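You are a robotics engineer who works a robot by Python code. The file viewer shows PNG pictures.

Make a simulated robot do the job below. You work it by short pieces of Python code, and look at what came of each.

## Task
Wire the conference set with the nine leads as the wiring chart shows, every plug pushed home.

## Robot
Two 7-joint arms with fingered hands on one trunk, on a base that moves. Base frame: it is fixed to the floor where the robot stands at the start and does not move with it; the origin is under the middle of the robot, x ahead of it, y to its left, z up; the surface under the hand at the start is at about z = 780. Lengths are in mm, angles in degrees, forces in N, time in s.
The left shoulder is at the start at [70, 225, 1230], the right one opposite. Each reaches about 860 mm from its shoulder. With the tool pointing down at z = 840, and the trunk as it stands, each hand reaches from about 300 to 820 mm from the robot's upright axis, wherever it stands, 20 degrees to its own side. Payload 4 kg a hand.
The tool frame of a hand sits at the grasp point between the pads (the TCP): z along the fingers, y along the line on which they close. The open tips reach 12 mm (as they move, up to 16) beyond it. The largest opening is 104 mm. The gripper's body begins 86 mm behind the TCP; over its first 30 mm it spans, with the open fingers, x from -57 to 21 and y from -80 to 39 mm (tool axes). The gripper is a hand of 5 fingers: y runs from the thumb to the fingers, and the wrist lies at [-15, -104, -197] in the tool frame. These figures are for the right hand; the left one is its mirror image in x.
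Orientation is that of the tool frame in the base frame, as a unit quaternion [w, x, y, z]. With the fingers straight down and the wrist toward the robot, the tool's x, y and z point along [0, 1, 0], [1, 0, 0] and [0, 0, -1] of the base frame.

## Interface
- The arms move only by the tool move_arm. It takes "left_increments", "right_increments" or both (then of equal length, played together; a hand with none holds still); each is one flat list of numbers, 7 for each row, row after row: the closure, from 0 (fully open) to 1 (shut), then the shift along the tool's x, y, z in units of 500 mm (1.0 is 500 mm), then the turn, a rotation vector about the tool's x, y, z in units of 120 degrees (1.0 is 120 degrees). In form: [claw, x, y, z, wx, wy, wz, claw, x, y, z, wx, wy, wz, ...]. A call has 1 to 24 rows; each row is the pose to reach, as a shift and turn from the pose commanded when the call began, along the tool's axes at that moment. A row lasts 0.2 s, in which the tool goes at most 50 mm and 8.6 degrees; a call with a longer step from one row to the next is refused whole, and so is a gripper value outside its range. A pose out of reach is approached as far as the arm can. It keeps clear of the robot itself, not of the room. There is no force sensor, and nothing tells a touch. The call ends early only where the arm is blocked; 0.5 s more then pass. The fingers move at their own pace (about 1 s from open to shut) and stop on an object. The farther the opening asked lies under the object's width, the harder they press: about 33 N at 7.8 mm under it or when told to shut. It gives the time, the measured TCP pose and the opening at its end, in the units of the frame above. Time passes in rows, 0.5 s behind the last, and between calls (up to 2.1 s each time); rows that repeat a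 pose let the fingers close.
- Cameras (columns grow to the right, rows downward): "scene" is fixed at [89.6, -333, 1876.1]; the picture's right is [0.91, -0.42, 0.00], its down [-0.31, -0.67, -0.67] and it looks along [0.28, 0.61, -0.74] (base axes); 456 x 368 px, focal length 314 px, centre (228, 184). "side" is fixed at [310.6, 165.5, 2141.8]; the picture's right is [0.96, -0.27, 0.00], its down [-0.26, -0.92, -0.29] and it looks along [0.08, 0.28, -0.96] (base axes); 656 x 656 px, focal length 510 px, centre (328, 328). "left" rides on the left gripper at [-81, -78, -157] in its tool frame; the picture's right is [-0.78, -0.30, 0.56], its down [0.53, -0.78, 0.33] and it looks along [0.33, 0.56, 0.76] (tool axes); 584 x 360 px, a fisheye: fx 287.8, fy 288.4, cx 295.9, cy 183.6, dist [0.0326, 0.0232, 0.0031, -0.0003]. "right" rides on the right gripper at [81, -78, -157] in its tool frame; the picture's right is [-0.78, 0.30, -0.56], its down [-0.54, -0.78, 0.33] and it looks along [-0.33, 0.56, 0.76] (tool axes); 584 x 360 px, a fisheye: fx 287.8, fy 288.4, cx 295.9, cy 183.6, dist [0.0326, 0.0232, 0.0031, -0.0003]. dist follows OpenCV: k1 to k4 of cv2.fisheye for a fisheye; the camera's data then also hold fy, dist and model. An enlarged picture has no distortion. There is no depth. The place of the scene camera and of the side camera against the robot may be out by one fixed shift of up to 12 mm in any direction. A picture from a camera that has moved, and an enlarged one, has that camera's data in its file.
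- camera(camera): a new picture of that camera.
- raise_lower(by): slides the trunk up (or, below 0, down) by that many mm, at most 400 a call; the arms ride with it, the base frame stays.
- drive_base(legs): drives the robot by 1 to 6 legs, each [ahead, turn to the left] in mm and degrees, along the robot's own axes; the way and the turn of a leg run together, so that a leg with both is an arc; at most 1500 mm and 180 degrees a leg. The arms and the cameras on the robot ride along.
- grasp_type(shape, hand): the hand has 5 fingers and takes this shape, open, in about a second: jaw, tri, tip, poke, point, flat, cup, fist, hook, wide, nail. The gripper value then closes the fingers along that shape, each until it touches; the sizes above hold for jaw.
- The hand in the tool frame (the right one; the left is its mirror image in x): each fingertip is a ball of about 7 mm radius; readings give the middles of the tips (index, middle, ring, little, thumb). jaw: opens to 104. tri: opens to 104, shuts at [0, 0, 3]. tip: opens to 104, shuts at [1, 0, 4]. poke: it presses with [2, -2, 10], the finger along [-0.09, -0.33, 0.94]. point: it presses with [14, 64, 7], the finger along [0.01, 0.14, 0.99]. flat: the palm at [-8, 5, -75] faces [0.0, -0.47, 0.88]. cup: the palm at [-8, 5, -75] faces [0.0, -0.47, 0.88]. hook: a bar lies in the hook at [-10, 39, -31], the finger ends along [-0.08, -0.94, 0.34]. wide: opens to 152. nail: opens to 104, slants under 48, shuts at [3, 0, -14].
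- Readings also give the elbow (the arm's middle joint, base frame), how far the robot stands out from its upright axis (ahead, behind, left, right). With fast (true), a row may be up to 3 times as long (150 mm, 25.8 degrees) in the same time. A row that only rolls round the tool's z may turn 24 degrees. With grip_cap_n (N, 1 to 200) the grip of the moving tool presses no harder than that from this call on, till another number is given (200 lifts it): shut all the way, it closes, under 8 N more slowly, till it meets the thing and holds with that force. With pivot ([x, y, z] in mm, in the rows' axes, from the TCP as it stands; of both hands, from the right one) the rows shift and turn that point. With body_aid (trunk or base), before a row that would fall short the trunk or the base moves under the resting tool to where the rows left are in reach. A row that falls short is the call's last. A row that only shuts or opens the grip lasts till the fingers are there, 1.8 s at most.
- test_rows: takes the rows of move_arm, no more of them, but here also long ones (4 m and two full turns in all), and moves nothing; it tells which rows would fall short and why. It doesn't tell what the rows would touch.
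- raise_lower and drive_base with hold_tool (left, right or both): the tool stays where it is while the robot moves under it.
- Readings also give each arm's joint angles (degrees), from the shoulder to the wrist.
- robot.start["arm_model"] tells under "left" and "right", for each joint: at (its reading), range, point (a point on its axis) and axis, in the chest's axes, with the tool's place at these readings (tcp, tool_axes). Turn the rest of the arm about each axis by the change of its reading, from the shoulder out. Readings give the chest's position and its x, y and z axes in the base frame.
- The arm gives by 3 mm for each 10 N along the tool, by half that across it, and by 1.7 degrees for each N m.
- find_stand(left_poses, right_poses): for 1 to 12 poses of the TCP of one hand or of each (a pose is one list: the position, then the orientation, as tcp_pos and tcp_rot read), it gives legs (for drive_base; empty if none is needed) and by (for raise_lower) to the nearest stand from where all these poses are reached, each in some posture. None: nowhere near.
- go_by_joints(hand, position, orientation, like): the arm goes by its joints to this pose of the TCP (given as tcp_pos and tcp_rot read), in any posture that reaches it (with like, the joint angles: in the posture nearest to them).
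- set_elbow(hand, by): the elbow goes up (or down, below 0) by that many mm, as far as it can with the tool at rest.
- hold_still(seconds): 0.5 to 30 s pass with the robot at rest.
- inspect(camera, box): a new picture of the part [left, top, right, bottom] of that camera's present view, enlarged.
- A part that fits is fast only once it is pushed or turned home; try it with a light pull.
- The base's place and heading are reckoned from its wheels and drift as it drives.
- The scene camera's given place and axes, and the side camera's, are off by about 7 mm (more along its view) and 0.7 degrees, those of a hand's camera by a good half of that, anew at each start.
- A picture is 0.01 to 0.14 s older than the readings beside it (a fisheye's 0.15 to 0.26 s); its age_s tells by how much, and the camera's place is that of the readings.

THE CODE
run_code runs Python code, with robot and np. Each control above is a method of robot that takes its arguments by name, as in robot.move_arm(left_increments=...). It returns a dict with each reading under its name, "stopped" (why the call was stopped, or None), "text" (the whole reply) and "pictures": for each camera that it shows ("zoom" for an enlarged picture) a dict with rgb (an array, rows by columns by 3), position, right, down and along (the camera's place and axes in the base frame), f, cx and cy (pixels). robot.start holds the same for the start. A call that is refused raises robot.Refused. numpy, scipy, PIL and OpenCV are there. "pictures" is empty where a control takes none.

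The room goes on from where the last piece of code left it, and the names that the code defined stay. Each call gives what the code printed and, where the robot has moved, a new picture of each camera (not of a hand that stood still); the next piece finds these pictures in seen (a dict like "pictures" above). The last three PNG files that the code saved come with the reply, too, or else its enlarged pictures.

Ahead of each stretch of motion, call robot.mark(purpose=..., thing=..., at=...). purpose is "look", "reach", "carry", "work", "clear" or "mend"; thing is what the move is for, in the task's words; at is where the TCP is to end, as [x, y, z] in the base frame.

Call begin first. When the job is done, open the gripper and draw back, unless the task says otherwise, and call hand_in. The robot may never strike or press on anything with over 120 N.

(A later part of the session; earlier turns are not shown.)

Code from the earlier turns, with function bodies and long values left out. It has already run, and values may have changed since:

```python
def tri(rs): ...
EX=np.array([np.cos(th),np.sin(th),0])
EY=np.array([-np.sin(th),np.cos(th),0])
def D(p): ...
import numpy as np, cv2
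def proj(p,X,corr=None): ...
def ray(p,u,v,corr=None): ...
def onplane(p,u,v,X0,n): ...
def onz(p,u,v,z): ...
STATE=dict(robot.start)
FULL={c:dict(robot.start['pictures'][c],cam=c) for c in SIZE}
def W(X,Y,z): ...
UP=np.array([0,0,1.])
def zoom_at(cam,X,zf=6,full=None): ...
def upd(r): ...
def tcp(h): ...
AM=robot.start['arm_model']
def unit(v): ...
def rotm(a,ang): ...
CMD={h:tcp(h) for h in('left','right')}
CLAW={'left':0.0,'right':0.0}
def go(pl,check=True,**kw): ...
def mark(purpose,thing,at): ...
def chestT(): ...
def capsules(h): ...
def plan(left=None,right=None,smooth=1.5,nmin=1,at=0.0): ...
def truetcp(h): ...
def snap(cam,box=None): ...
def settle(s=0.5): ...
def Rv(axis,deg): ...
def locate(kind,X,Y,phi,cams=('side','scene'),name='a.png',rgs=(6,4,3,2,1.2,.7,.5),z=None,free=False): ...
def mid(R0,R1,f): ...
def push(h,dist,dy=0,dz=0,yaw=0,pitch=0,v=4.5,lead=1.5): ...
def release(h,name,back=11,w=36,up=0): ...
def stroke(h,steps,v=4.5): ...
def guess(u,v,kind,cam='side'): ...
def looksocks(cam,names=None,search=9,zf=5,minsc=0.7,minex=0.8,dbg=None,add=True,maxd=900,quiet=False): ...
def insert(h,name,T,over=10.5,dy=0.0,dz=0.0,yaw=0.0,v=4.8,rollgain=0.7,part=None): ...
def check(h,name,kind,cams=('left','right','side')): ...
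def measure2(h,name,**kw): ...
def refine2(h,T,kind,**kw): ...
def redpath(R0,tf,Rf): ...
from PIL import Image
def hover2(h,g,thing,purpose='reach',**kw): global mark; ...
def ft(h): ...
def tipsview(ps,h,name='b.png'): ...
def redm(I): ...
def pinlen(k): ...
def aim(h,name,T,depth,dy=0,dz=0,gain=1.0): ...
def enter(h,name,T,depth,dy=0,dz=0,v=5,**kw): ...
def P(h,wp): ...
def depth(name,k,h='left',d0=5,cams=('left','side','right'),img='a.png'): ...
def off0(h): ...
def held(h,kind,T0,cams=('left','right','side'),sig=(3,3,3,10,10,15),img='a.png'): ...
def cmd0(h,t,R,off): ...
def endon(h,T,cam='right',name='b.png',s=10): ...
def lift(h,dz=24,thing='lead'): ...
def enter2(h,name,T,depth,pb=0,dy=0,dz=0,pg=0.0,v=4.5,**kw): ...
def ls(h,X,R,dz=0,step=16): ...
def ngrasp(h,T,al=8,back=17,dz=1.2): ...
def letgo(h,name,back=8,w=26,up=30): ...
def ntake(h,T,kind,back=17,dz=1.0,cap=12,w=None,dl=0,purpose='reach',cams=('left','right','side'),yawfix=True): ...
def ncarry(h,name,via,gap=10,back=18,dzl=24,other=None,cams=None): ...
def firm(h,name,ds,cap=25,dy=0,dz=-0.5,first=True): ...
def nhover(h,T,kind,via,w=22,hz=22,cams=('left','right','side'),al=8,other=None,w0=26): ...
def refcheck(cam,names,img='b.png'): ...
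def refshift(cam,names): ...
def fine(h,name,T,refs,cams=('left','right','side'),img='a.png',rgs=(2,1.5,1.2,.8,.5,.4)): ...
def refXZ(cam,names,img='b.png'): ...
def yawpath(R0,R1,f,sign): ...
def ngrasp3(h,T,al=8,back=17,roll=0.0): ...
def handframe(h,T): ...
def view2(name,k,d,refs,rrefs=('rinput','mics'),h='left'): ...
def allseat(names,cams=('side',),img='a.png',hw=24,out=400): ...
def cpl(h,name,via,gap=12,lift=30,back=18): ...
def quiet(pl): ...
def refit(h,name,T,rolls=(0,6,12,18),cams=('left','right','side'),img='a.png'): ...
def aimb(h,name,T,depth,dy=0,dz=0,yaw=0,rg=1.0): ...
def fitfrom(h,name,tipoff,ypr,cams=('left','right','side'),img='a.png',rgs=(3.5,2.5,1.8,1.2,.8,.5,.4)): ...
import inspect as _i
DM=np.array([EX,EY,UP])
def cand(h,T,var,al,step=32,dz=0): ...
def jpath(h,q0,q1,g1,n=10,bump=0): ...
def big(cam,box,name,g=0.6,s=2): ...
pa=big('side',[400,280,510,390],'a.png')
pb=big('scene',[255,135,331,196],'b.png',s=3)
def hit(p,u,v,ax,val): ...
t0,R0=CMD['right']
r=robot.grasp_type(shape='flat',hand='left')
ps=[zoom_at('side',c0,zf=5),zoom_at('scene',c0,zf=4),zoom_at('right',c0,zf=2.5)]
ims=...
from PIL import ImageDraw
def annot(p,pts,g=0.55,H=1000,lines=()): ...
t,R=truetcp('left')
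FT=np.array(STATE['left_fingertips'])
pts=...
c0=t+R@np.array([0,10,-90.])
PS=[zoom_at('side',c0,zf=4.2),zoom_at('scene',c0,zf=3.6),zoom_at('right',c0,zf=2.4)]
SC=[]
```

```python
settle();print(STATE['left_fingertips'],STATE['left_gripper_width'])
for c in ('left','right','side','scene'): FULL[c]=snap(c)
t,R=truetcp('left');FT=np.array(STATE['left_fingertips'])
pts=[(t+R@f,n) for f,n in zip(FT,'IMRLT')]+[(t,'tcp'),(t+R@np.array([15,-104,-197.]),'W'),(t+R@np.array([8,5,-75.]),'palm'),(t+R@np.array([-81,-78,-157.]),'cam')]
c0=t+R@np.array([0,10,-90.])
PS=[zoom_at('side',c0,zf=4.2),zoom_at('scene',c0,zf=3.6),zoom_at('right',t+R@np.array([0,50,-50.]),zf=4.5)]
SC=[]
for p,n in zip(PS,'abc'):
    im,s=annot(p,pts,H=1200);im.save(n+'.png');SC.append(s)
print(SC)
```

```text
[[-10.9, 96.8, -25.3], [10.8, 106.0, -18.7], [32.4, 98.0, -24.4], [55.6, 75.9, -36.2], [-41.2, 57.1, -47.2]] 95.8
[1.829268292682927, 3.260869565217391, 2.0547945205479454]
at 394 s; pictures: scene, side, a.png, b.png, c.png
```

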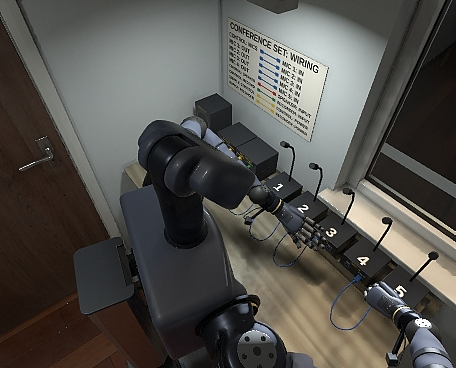

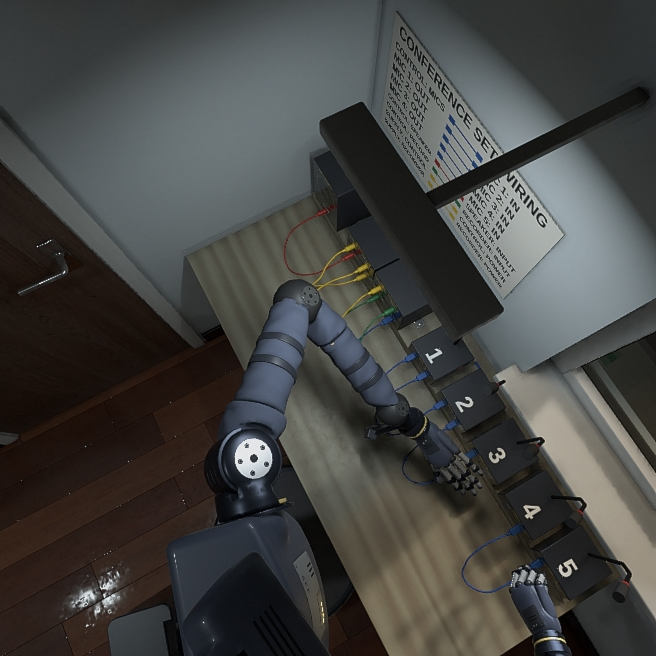

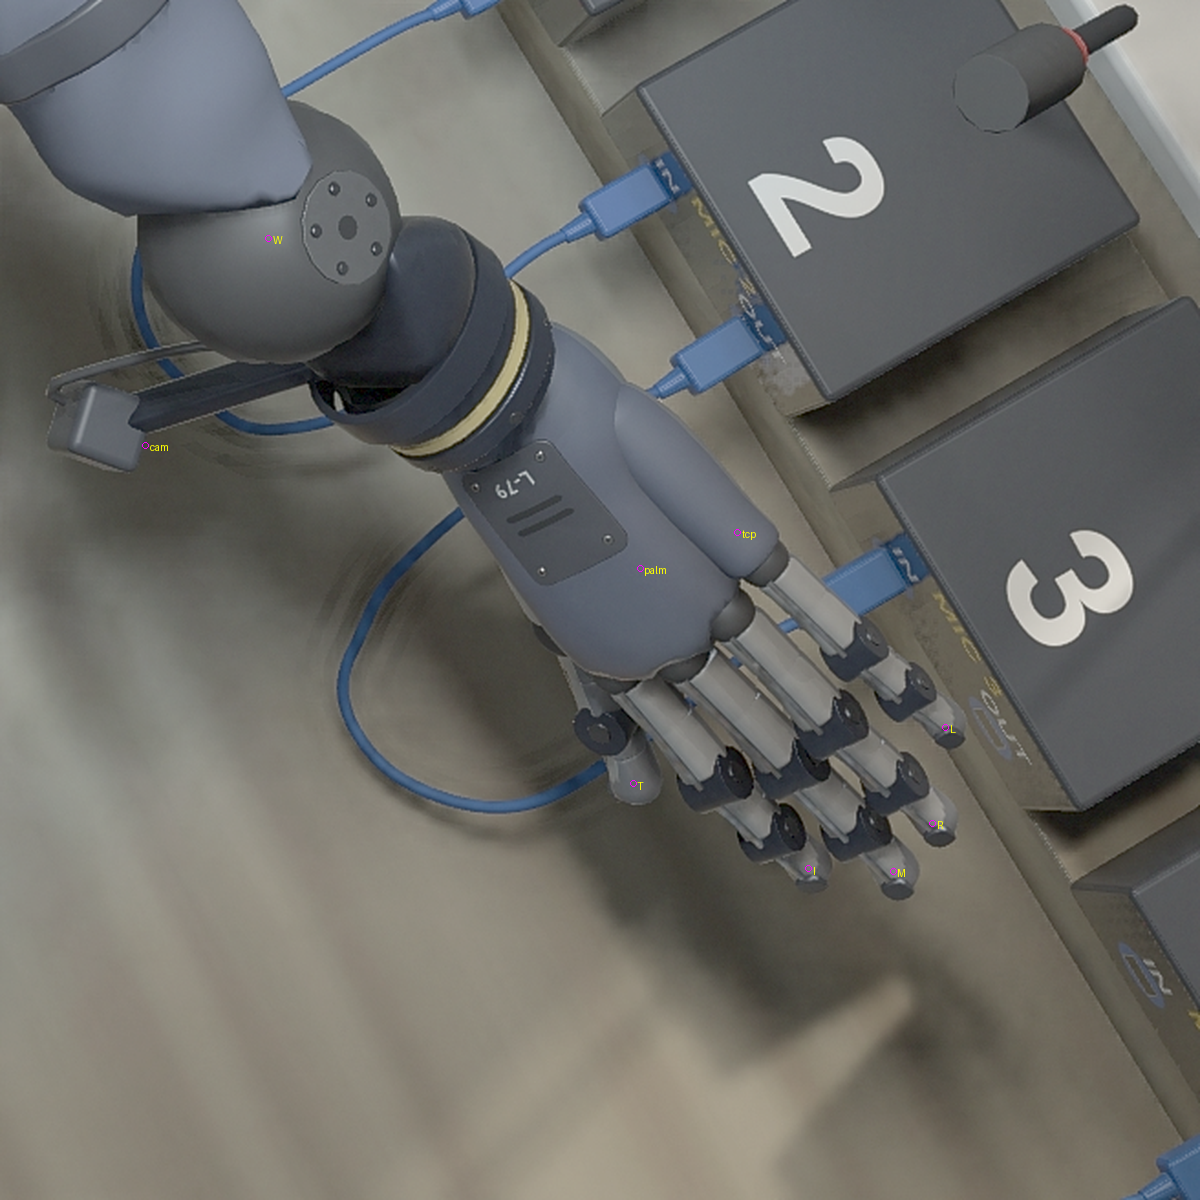

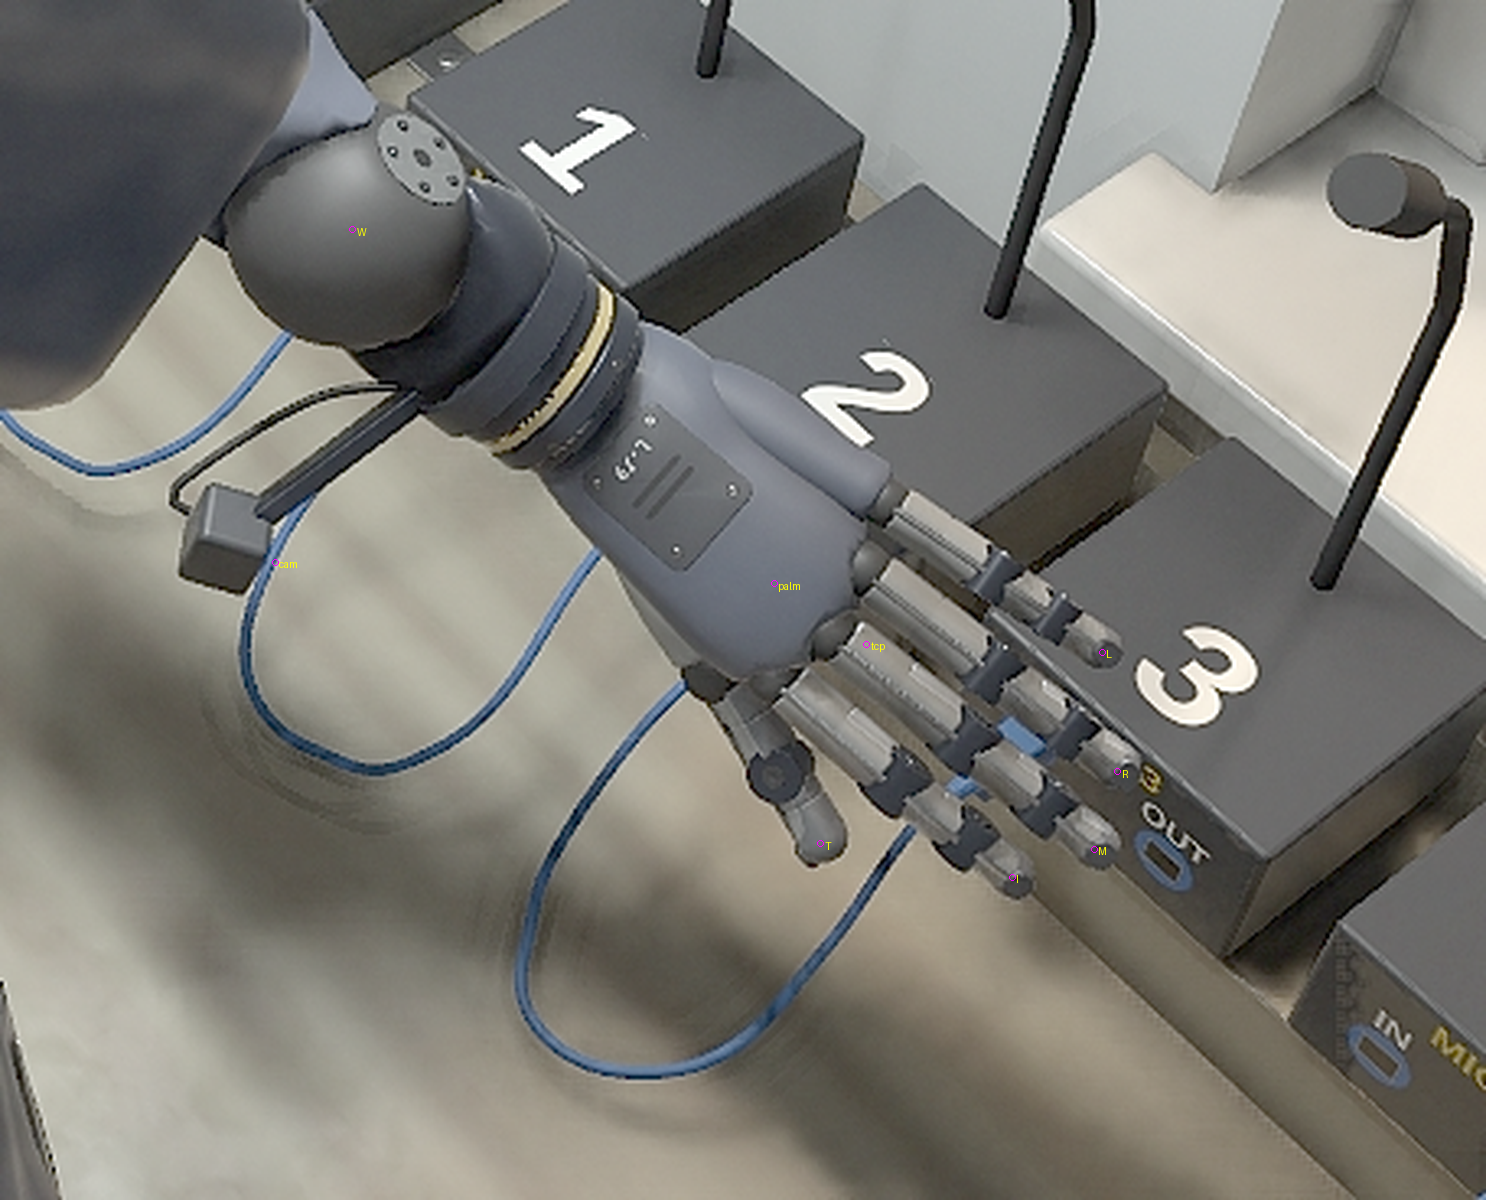

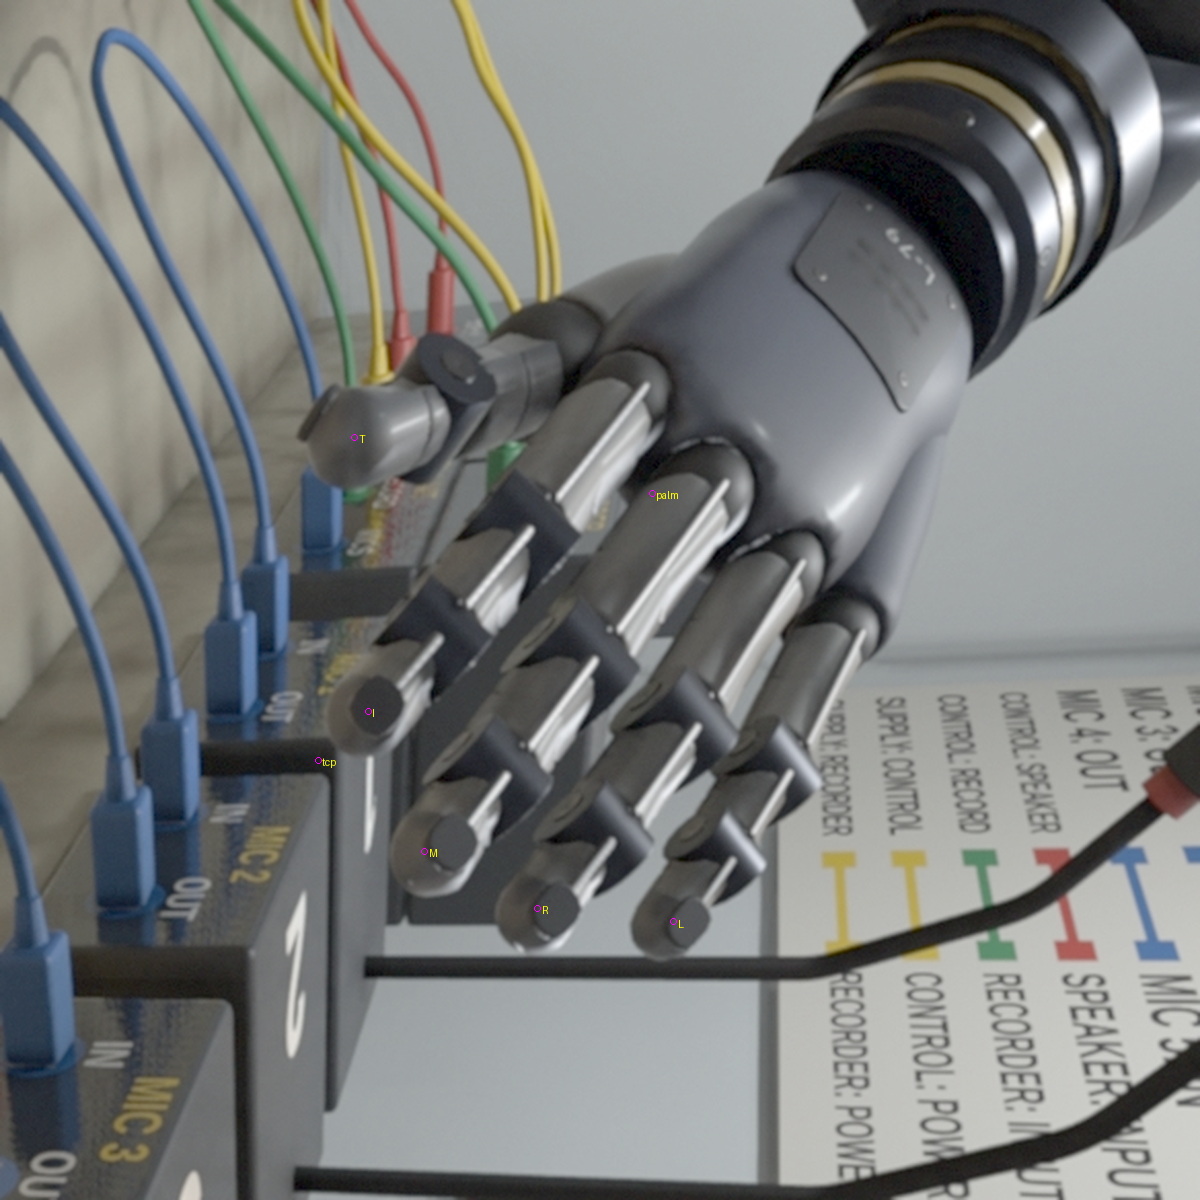

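```python
def rayB(p,u,v):
    r=ray(p,u,v)
    return r if isinstance(r,tuple) else (np.array(p['position'],float),r)
def tri3(obs):
    A=np.zeros((3,3));b=np.zeros(3);rs=[]
    for p,u,v in obs:
        o,d=rayB(p,u,v);d=d/np.linalg.norm(d);M=np.eye(3)-np.outer(d,d);A+=M;b+=M@o;rs.append((o,M))
    X=np.linalg.solve(A,b);return X,max(np.linalg.norm(M@(X-o)) for o,M in rs)
J={'I0':[(615,672),(770,680),(630,388)],'I1':[(714,779),(897,782),(518,522)],'I2':[(771,832),(967,838),(432,628)],
'M0':[(682,655),(835,638),(708,485)],'M1':[(794,768),(966,735),(572,655)],'M2':[(855,830),(1040,805),(488,772)],
'R0':[(730,616),(873,570),(785,567)],'R1':[(833,722),(994,668),(673,720)],'R2':[(896,783),(1066,730),(594,836)],
'L0':[(765,562),(885,500),(848,628)],'L1':[(853,646),(990,573),(768,767)],'L2':[(905,694),(1055,618),(718,857)],
'T1':[(562,628),(708,674),(550,345)],'T2':[(603,730),(777,773),(442,405)],'ring':[(460,365),(550,375),(965,200)],'cam':[(97,428),(226,538)]}
JT={}
dn=np.array([[1,0,0],[0,.883,.469],[0,-.469,.883]])
for k,ob in J.items():
    X,e=tri3([(p,(u+.5)/s-.5,(v+.5)/s-.5) for p,s,(u,v) in zip(PS,SC,ob)]);JT[k]=R.T@(X-t);print(k,JT[k].round(1),'flatframe',(dn@JT[k]).round(1),'err %.1f'%e)
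for f,n in zip(FT,'IMRLT'): JT[n+'3']=f;print(n,(dn@f).round(1))
print('W',dn@[15,-104,-197],'palm',dn@[8,5,-75])
for n in 'IMRL': print(n,[round(np.linalg.norm(JT[n+str(i+1)]-JT[n+str(i)]),1) for i in range(3)])
print([np.round([R.T@(a-t),R.T@(b-t)]).tolist()+[r] for a,b,r in capsules('left')])
```

```text
I0 [-10.7  28.9 -81.7] flatframe [-10.7 -12.8 -85.7] err 0.8
I1 [-10.5  65.7 -56.4] flatframe [-10.5  31.6 -80.6] err 1.9
I2 [-10.5  84.4 -38.4] flatframe [-10.5  56.5 -73.4] err 1.4
M0 [ 11.2  33.2 -80.6] flatframe [ 11.2  -8.4 -86.7] err 1.5
M1 [ 12.   69.9 -50.3] flatframe [ 12.   38.2 -77.2] err 2.2
M2 [ 11.4  91.7 -31.6] flatframe [ 11.4  66.1 -70.9] err 1.0
R0 [ 32.4  28.8 -82. ] flatframe [ 32.4 -13.  -85.9] err 1.4
R1 [ 32.7  63.7 -54.8] flatframe [ 32.7  30.5 -78.3] err 1.7
R2 [ 32.9  84.4 -36.4] flatframe [ 32.9  57.4 -71.7] err 0.8
L0 [ 50.5  19.  -84. ] flatframe [ 50.5 -22.6 -83.1] err 1.0
L1 [ 53.1  47.2 -61.3] flatframe [ 53.1  12.9 -76.3] err 0.4
L2 [ 54.8  64.1 -47.4] flatframe [ 54.8  34.4 -71.9] err 0.4
T1 [-24.5  10.7 -77.3] flatframe [-24.5 -26.8 -73.2] err 1.2
T2 [-33.8  39.9 -60.3] flatframe [-33.8   6.9 -72. ] err 1.4
ring [  18.6  -57.  -143.6] flatframe [  18.6 -117.7 -100.1] err 3.5
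cam [ -83.1  -85.8 -172.8] flatframe [ -83.1 -156.8 -112.4] err 0.2
I [-10.9  73.6 -67.7]
M [ 10.8  84.8 -66.2]
R [ 32.4  75.1 -67.5]
L [ 55.6  50.  -67.6]
T [-41.2  28.3 -68.5]
W [  15.  -184.2 -125.2] palm [  8.  -30.8 -68.6]
I [np.float64(44.7), np.float64(26.0), np.float64(18.0)]
M [np.float64(47.6), np.float64(28.7), np.float64(19.3)]
R [np.float64(44.2), np.float64(27.7), np.float64(18.2)]
L [np.float64(36.3), np.float64(22.0), np.float64(16.3)]
Traceback (most recent call last):
  File "code219", line 21, in <module>
    print([np.round([R.T@(a-t),R.T@(b-t)]).tolist()+[r] for a,b,r in capsules('left')])
                                                            ^^^^^
ValueError: too many values to unpack (expected 3)
at 394 s; pictures: none, as the robot has not moved
```

```python
ev=np.array([0,.762,.647]);ev/=np.linalg.norm(ev);nv=np.array([0,-ev[2],ev[1]]);xv=np.array([1.,0,0])
def ff(x,d,n): return dn.T@np.array([x,d,n],float)
def handcaps(JT):
    C=[]
    for n in 'IMRL':
        k=0.9 if n=='L' else 1
        C+=[(n+'p',JT[n+'0'],JT[n+'1'],9.8*k),(n+'m',JT[n+'1'],JT[n+'2'],8.8*k),(n+'d',JT[n+'2'],JT[n+'3'],7.2*k)]
    for n,x in zip('IMRL',(0,12,26,38)):
        a=dn@JT[n+'0'];C.append(('pal'+n,ff(a[0],a[1]-10,a[2]+1),ff(x,-88,-89),16.5 if n!='L' else 13))
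    C+=[('Td',JT['T2'],JT['T3'],8.5),('Tp',JT['T1'],JT['T2'],10),('then',JT['T1'],ff(-5,-80,-78),14)]
    Wt=np.array([15,-104,-197.]);ax=np.array([0,.6,.8]);o=np.array([0,-.8,.6])
    for a in np.radians(np.arange(0,360,30)):
        rr=30*(xv*np.cos(a)+o*np.sin(a));C.append(('ring',Wt+ax*55+rr,Wt+ax*82+rr*0.9,9))
    C+=[('wrist',Wt,Wt,40),('link',Wt+ax*30,Wt+ax*45,38),('cam',JT['cam'],JT['cam']+[1,6,10],19),('brk',JT['cam'],Wt+ax*50+[-36,0,0],8),('wire',JT['cam']+[0,-10,-14],Wt+ax*32+[-45,0,0],6)]
    return C
ENV={'desk':([-1e3,-1e3,0],[2e3,2e3,780.5]),'riser':([666,-390,0],[813,830,829]),'mic1':([678,174,0],[799,286,892]),'mic2':([678,34,0],[799,146,892]),
'stack':([678,342,0],[807,620,951]),'sill':([823,-900,852],[900,113,880]),'wall':([867,70,0],[999,2e3,3e3]),'chart':([862,140,1060],[999,700,1500])}
GN=[(775,889),(774,1029),(754,1086),(730,1105),(693,1136)]
GOOSE=[(np.array([GN[i][0],Y,GN[i][1]]),np.array([GN[i+1][0],Y,GN[i+1][1]]),4 if i<3 else 13) for Y in (230,90,-50) for i in range(4)]
def clearance(t,R,caps,elbow=None,skip=(),top=6):
    td=D(t);Rd=DM@R;pts=[];nm=[];rad=[]
    for n,a,b,r in caps:
        m=max(2,int(np.linalg.norm(b-a)/4)+1)
        for s in np.linspace(0,1,m): pts.append(td+Rd@(a+(b-a)*s));nm.append(n);rad.append(r)
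    if elbow is not None:
        w=td+Rd@np.array([15,-104,-197.])
        for s in np.linspace(0,1,30): pts.append(w+(elbow-w)*s);nm.append('fore');rad.append(40+6*s)
    pts=np.array(pts);rad=np.array(rad);nm=np.array(nm);out={}
    for k,(lo,hi) in ENV.items():
        q=np.maximum(np.array(lo)-pts,pts-np.array(hi));d=np.linalg.norm(np.maximum(q,0),axis=1)+np.minimum(q.max(1),0)-rad
        for s in skip:
            if s[0]==k: d[nm==s[1]]=99
        i=d.argmin();out[k]=(round(d[i],1),str(nm[i]))
    dd=np.full(len(pts),999.)
    for a,b,r in GOOSE:
        s=np.clip((pts-a)@(b-a)/((b-a)@(b-a)),0,1);dd=np.minimum(dd,np.linalg.norm(pts-a-s[:,None]*(b-a),axis=1)-r-rad)
    i=dd.argmin();out['goose']=(round(dd[i],1),str(nm[i]))
    return sorted([(float(v[0]),k,v[1]) for k,v in out.items()])[:top]
def blade(p,tx=3,ty=0,yaw=0,f='M3',JT_=None):
    """finger f at desk point p; the blade points down, palm to the robot; its top leans tx to the robot and ty to the left"""
    R0=np.array([EY,-UP,-EX]).T@np.array([xv,ev,nv])
    R=Rv(EY,-tx)@Rv(EX,-ty)@Rv(UP,yaw)@R0
    return W(*p)-R@(JT_ or JT)[f],R
HC=handcaps(JT)
for p,tx,ty,f in [((848,160,788),5,35,'R3'),((835.5,160,788),2.5,35,'R3'),((835.5,160,788),2.5,30,'R3'),((835.5,230,810),2.5,18,'R3'),((835.5,305,835),2.5,5,'R3'),((818,305,838),0,5,'R3'),((835.5,305,788),2.5,0,'M3'),((835.5,400,788),2.5,0,'M3')]:
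    t_,R_=blade(p,tx,ty,f=f);w=D(t_+R_@np.array([15,-104,-197.]));print(p,tx,ty,'wrist',w.round(),clearance(t_,R_,HC,skip=[('desk','Rd'),('desk','Md')]))
m=AM['left'];ax_=unit(m['axis']);pt=np.array(m['point']);at=np.array(m['at'])
for q4 in (2,14,25,35,45): print(q4,np.linalg.norm(rotm(ax_[3],np.radians(np.array([q4-at[3]])))[0]@(pt[5]-pt[3])+pt[3]-pt[1]).round(1))
c,A=chestT();print(D(c+A@pt[1]))
print('lamp',D(tri3([(FULL['side'],455,341),(FULL['scene'],277,12)])[0]),tri3([(FULL['side'],455,341),(FULL['scene'],277,12)])[1])
```

```text
(848, 160, 788) 5 35 wrist [ 829.  298. 1015.] [(-2.0, 'wall', 'wrist'), (4.6, 'sill', 'Td'), (7.3, 'desk', 'Ld'), (10.2, 'goose', 'ring'), (10.8, 'mic1', 'then'), (15.9, 'chart', 'wrist')]
(835.5, 160, 788) 2.5 35 wrist [ 826.  298. 1015.] [(0.6, 'wall', 'wrist'), (4.6, 'sill', 'Td'), (4.7, 'mic1', 'then'), (6.5, 'goose', 'ring'), (7.1, 'riser', 'Lp'), (7.5, 'desk', 'Ld')]
(835.5, 160, 788) 2.5 30 wrist [ 826.  278. 1027.] [(-2.3, 'sill', 'Td'), (0.1, 'goose', 'ring'), (1.1, 'wall', 'wrist'), (7.3, 'riser', 'Lp'), (7.8, 'mic1', 'palR'), (8.9, 'mic2', 'Tp')]
(835.5, 230, 810) 2.5 18 wrist [ 825.  296. 1068.] [(-3.1, 'chart', 'wrist'), (1.9, 'wall', 'wrist'), (10.0, 'riser', 'Ld'), (12.4, 'mic1', 'Tp'), (15.2, 'goose', 'then'), (28.9, 'mic2', 'Td')]
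(835.5, 305, 835) 2.5 5 wrist [ 825.  311. 1101.] [(-2.7, 'chart', 'wrist'), (2.3, 'wall', 'wrist'), (4.5, 'stack', 'palL'), (16.0, 'mic1', 'Td'), (16.1, 'riser', 'Rd'), (30.4, 'goose', 'then')]
(818, 305, 838) 0 5 wrist [ 819.  311. 1104.] [(-3.2, 'stack', 'palL'), (-1.3, 'riser', 'Md'), (1.4, 'mic1', 'Td'), (3.2, 'chart', 'wrist'), (8.2, 'wall', 'wrist'), (20.4, 'goose', 'then')]
(835.5, 305, 788) 2.5 0 wrist [ 823.  309. 1063.] [(-2.7, 'stack', 'palL'), (-1.5, 'chart', 'wrist'), (1.7, 'mic1', 'then'), (3.5, 'wall', 'wrist'), (8.4, 'riser', 'Ld'), (11.5, 'desk', 'Id')]
(835.5, 400, 788) 2.5 0 wrist [ 823.  404. 1063.] [(-15.8, 'stack', 'then'), (-1.5, 'chart', 'wrist'), (3.5, 'wall', 'wrist'), (8.4, 'riser', 'Ld'), (11.5, 'desk', 'Id'), (58.0, 'mic1', 'Td')]
2 640.7
14 640.2
25 633.6
35 622.5
45 606.7
[ 225.1  179.9 1290.1]
lamp [ 519.3  150.5 1625.5] 1.5697522832761746
at 394 s; pictures: none, as the robot has not moved
```

```python
def pathclear(pl,h,caps,skip=(),top=1,show=True,sub=2):
    ps=[CMD[h]]+list(pl[h][0]);worst=[]
    for i in range(1,len(ps)):
        for f in np.linspace(0,1,sub+1)[1:]:
            t=ps[i-1][0]*(1-f)+ps[i][0]*f;R=mid(ps[i-1][1],ps[i][1],f)
            worst.append((clearance(t,R,caps,skip=skip,top=1)[0],i))
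    worst.sort();
    if show: print(worst[:4])
    return worst[0]
ENV['mic3']=([678,-106,0],[799,6,892])
tl,Rl=blade((838,322,992),5,0,yaw=10);print(D(tl),D(tl+Rl@np.array([15,-104,-197.])),D(tl+Rl@np.array([-81,-78,-157.])),clearance(tl,Rl,HC))
ls('left',tl,Rl)
t0,R0=CMD['left']
wp=[(t0+UP*45-EX*25+EY*25,mid(R0,Rl,.1),0.0),(W(560,200,1030),mid(R0,Rl,.55),0.1),(tl-EX*150+EY*12+UP*5,mid(R0,Rl,.95),0.2),(tl,Rl,0.2,30)]
pl=plan(left=wp);print(len(pl['left'][0]),quiet(pl));pathclear(pl,'left',HC)
for (t_,R_) in pl['left'][0][::3]: print(D(t_+R_@JT['M3']).round(),D(t_+R_@JT['cam']).round(),D(t_+R_@np.array([15,-104,-197.])).round())
```

```text
[ 752.6  297.  1053.5] [ 813.3  326.1 1266.4] [ 820.4  229.2 1221.1] [(8.7, 'chart', 'wrist'), (13.7, 'wall', 'wrist'), (48.0, 'stack', 'Md'), (60.1, 'goose', 'Td'), (106.0, 'mic1', 'Md'), (157.7, 'riser', 'Md')]
   L 606
   52.0 [  68   42  -40   45 -123  109 -164] elbow [ 507  334 1213]
   68.0 [  75   46  -59   45 -107  103 -161] elbow [ 504  349 1238]
   84.0 [  83   48  -80   45  -93   97 -160] elbow [ 503  356 1267]
   100.0 [  92   48 -101   45  -78   91 -161] elbow [ 505  355 1296]
   116.0 [ 100   45 -122   45  -63   85 -163] elbow [ 508  346 1323]
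   132.0 [ 106   41 -141   45  -48   79 -166] elbow [ 513  331 1347]
   52.0 [  68   42  -40   45   56 -109   15] elbow [ 507  334 1213]
   68.0 [  75   46  -59   45   72 -103   18] elbow [ 504  349 1238]
   84.0 [ 83  48 -80  45  86 -97  19] elbow [ 503  356 1267]
   100.0 [  92   48 -101   45  101  -91   18] elbow [ 505  355 1296]
   116.0 [ 100   45 -122   45  116  -85   16] elbow [ 508  346 1323]
   132.0 [ 106   41 -141   45  131  -79   13] elbow [ 513  331 1347]
24 (True, '')
[((8.7, 'chart', 'wrist'), 24), ((14.0, 'chart', 'wrist'), 24), ((19.3, 'chart', 'wrist'), 23), ((27.7, 'goose', 'palI'), 16)]
[611. -82. 950.] [463. 134. 980.] [ 523.  155. 1060.]
[621. -33. 998.] [ 425.  129. 1068.] [ 493.  169. 1135.]
[ 640.   38. 1016.] [ 425.  134. 1134.] [ 490.  194. 1187.]
[ 650.  119. 1027.] [ 448.  147. 1193.] [ 501.  225. 1233.]
[ 673.  197. 1021.] [ 514.  165. 1228.] [ 549.  257. 1259.]
[ 691.  273. 1010.] [ 598.  199. 1245.] [ 610.  298. 1272.]
[ 720.  325. 1001.] [ 687.  234. 1246.] [ 680.  332. 1273.]
[803. 323. 995.] [ 785.  230. 1240.] [ 774.  328. 1269.]
at 394 s; pictures: scene, side
```

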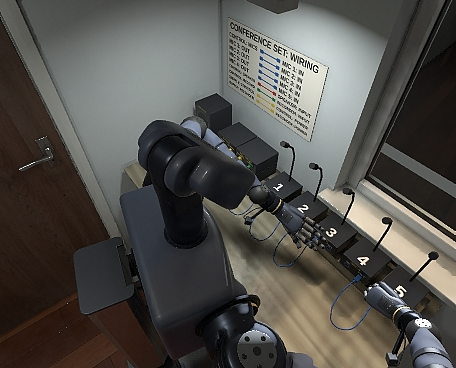

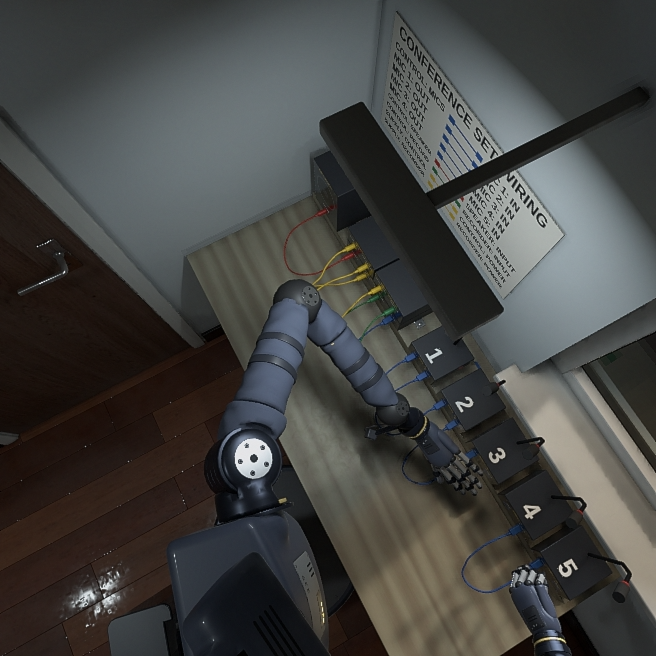

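```python
tl,Rl=blade((836,326,992),6,0,yaw=10)
wp=[(t0+UP*45-EX*25+EY*25,mid(R0,Rl,.1),0.0),(W(555,205,1030),mid(R0,Rl,.55),0.1),(tl-EX*150+EY*12+UP*5,mid(R0,Rl,.95),0.2),(tl,Rl,0.2,30)]
pl=plan(left=wp);pathclear(pl,'left',HC)
mark('reach','blue lead behind the riser',tl)
go(pl,grip_cap_n=200);settle();print(STATE['left_fingertips'],STATE['left_gripper_width'])
for c in ('left','right','side','scene'): FULL[c]=snap(c)
p=FULL['left'];Image.fromarray((255*(p['rgb']/255.)**0.55).astype(np.uint8)).resize((1460,900),Image.LANCZOS).save('a.png')
pz=zoom_at('left',W(828,200,786),zf=4);im,s=annot(pz,[(W(813,y,829),'r%d'%y) for y in (150,200,250,300)]+[(W(867,y,780.5),'w%d'%y) for y in (150,200,250,300)]+[(W(799,174,892),'m1'),(W(799,286,892),'m1'),(W(823,113,880),'sill')],H=1200);im.save('b.png')
```

```text
[((15.5, 'chart', 'wrist'), 24), ((20.8, 'chart', 'wrist'), 24), ((26.0, 'chart', 'wrist'), 23), ((32.6, 'goose', 'Td'), 21)]
left tcp [ 746.1  300.1 1053.9] off cmd [-3.39, -0.92, 1.91] 0.20 deg w 95.8 q [90, 51, -99, 50, 99, -90, 21] elb [ 495  366 1299] chest z 1300.2 t 399.7
[[-11.1, 95.4, -25.0], [10.8, 106.0, -18.7], [32.4, 98.0, -24.4], [55.6, 75.9, -36.2], [-39.7, 56.9, -46.9]] 95.8
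at 400 s; pictures: scene, left, side, a.png, b.png
```

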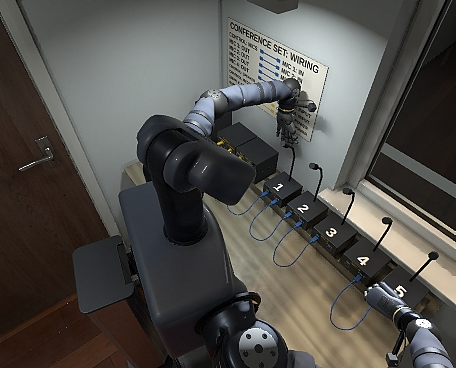

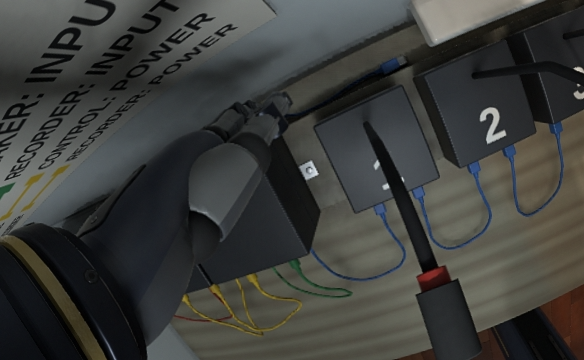

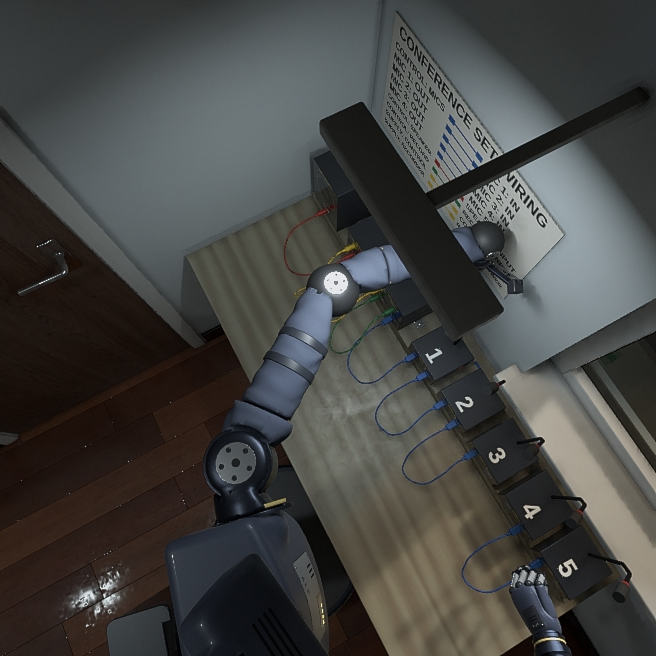

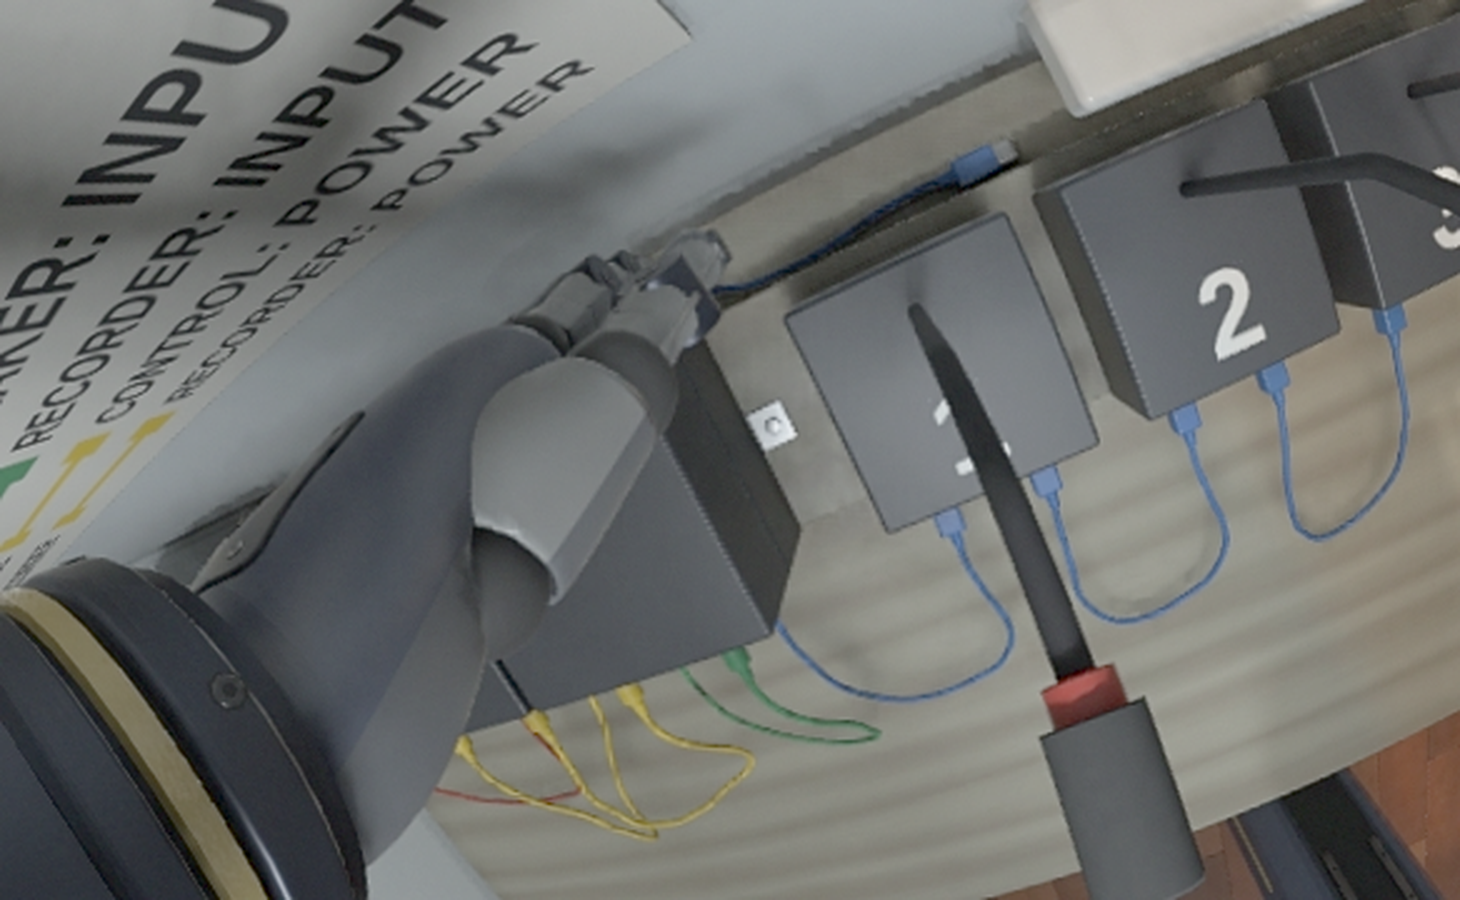

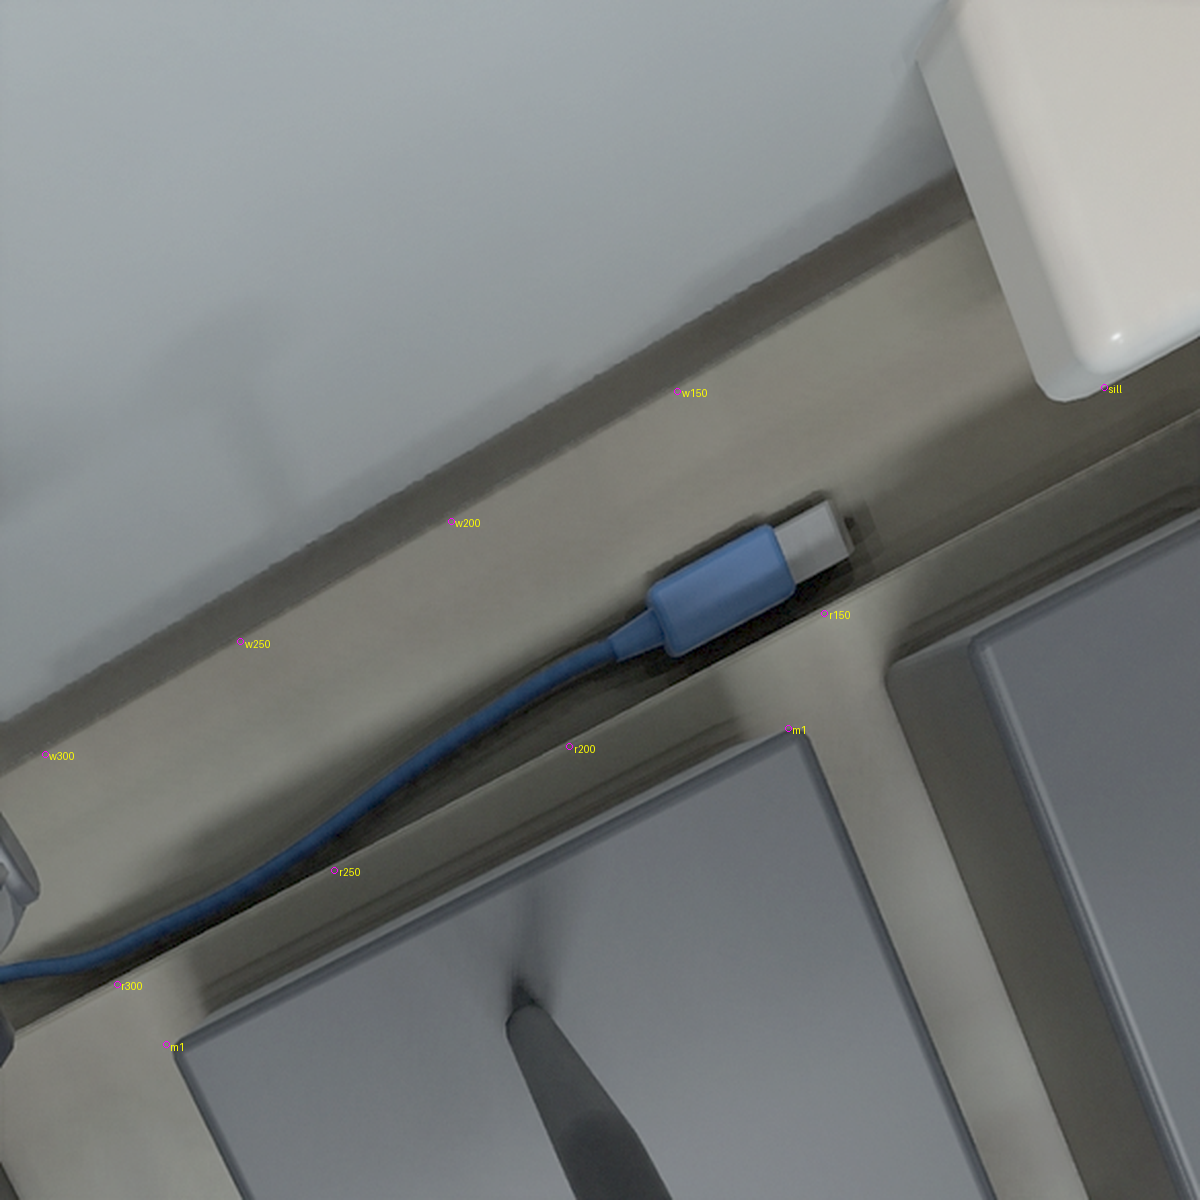

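```python
t,R=truetcp('left')
def drawcaps(p,t,R,caps,H=1100,g=0.55,extra=()):
    im,s=annot(p,extra,H=H,g=g);d=ImageDraw.Draw(im);o=np.array(p['position'],float)
    for n,a,b,r in caps:
        A,B=t+R@a,t+R@b;ua=(np.array(proj(p,A))+.5)*s;ub=(np.array(proj(p,B))+.5)*s
        ra=r*p['f']*s/((A-o)@p['along']);rb=r*p['f']*s/((B-o)@p['along'])
        dv=ub-ua;L=np.linalg.norm(dv);nn=np.array([-dv[1],dv[0]])/L if L>1 else np.array([1.,0])
        col=(255,0,255) if n!='ring' else (0,200,0)
        for sg in (1,-1): d.line([*(ua+nn*ra*sg),*(ub+nn*rb*sg)],fill=col)
        if n in('wrist','cam','then','link') or n[-1]=='d': d.ellipse([*(ub-rb),*(ub+rb)],outline=col)
    return im
c0=t+R@ff(0,-55,-90)
p1=zoom_at('right',c0,zf=5.5);drawcaps(p1,t,R,HC).save('a.png')
p2=zoom_at('scene',c0,zf=4.2);drawcaps(p2,t,R,HC).save('b.png')
p3=zoom_at('side',t+R@ff(0,-150,-110),zf=6);drawcaps(p3,t,R,HC).save('c.png')
T5=locate('b',826,163,-90,cams=('left',),name=None)
```

```text
shoulder [827.1, 145.46, 786.94] yaw/pitch/roll [-90.4, -0.2, -1.3] centre [827.2 158.5 787. ] [('left', 186, 0.1)]
at 400 s; pictures: a.png, b.png, c.png
```

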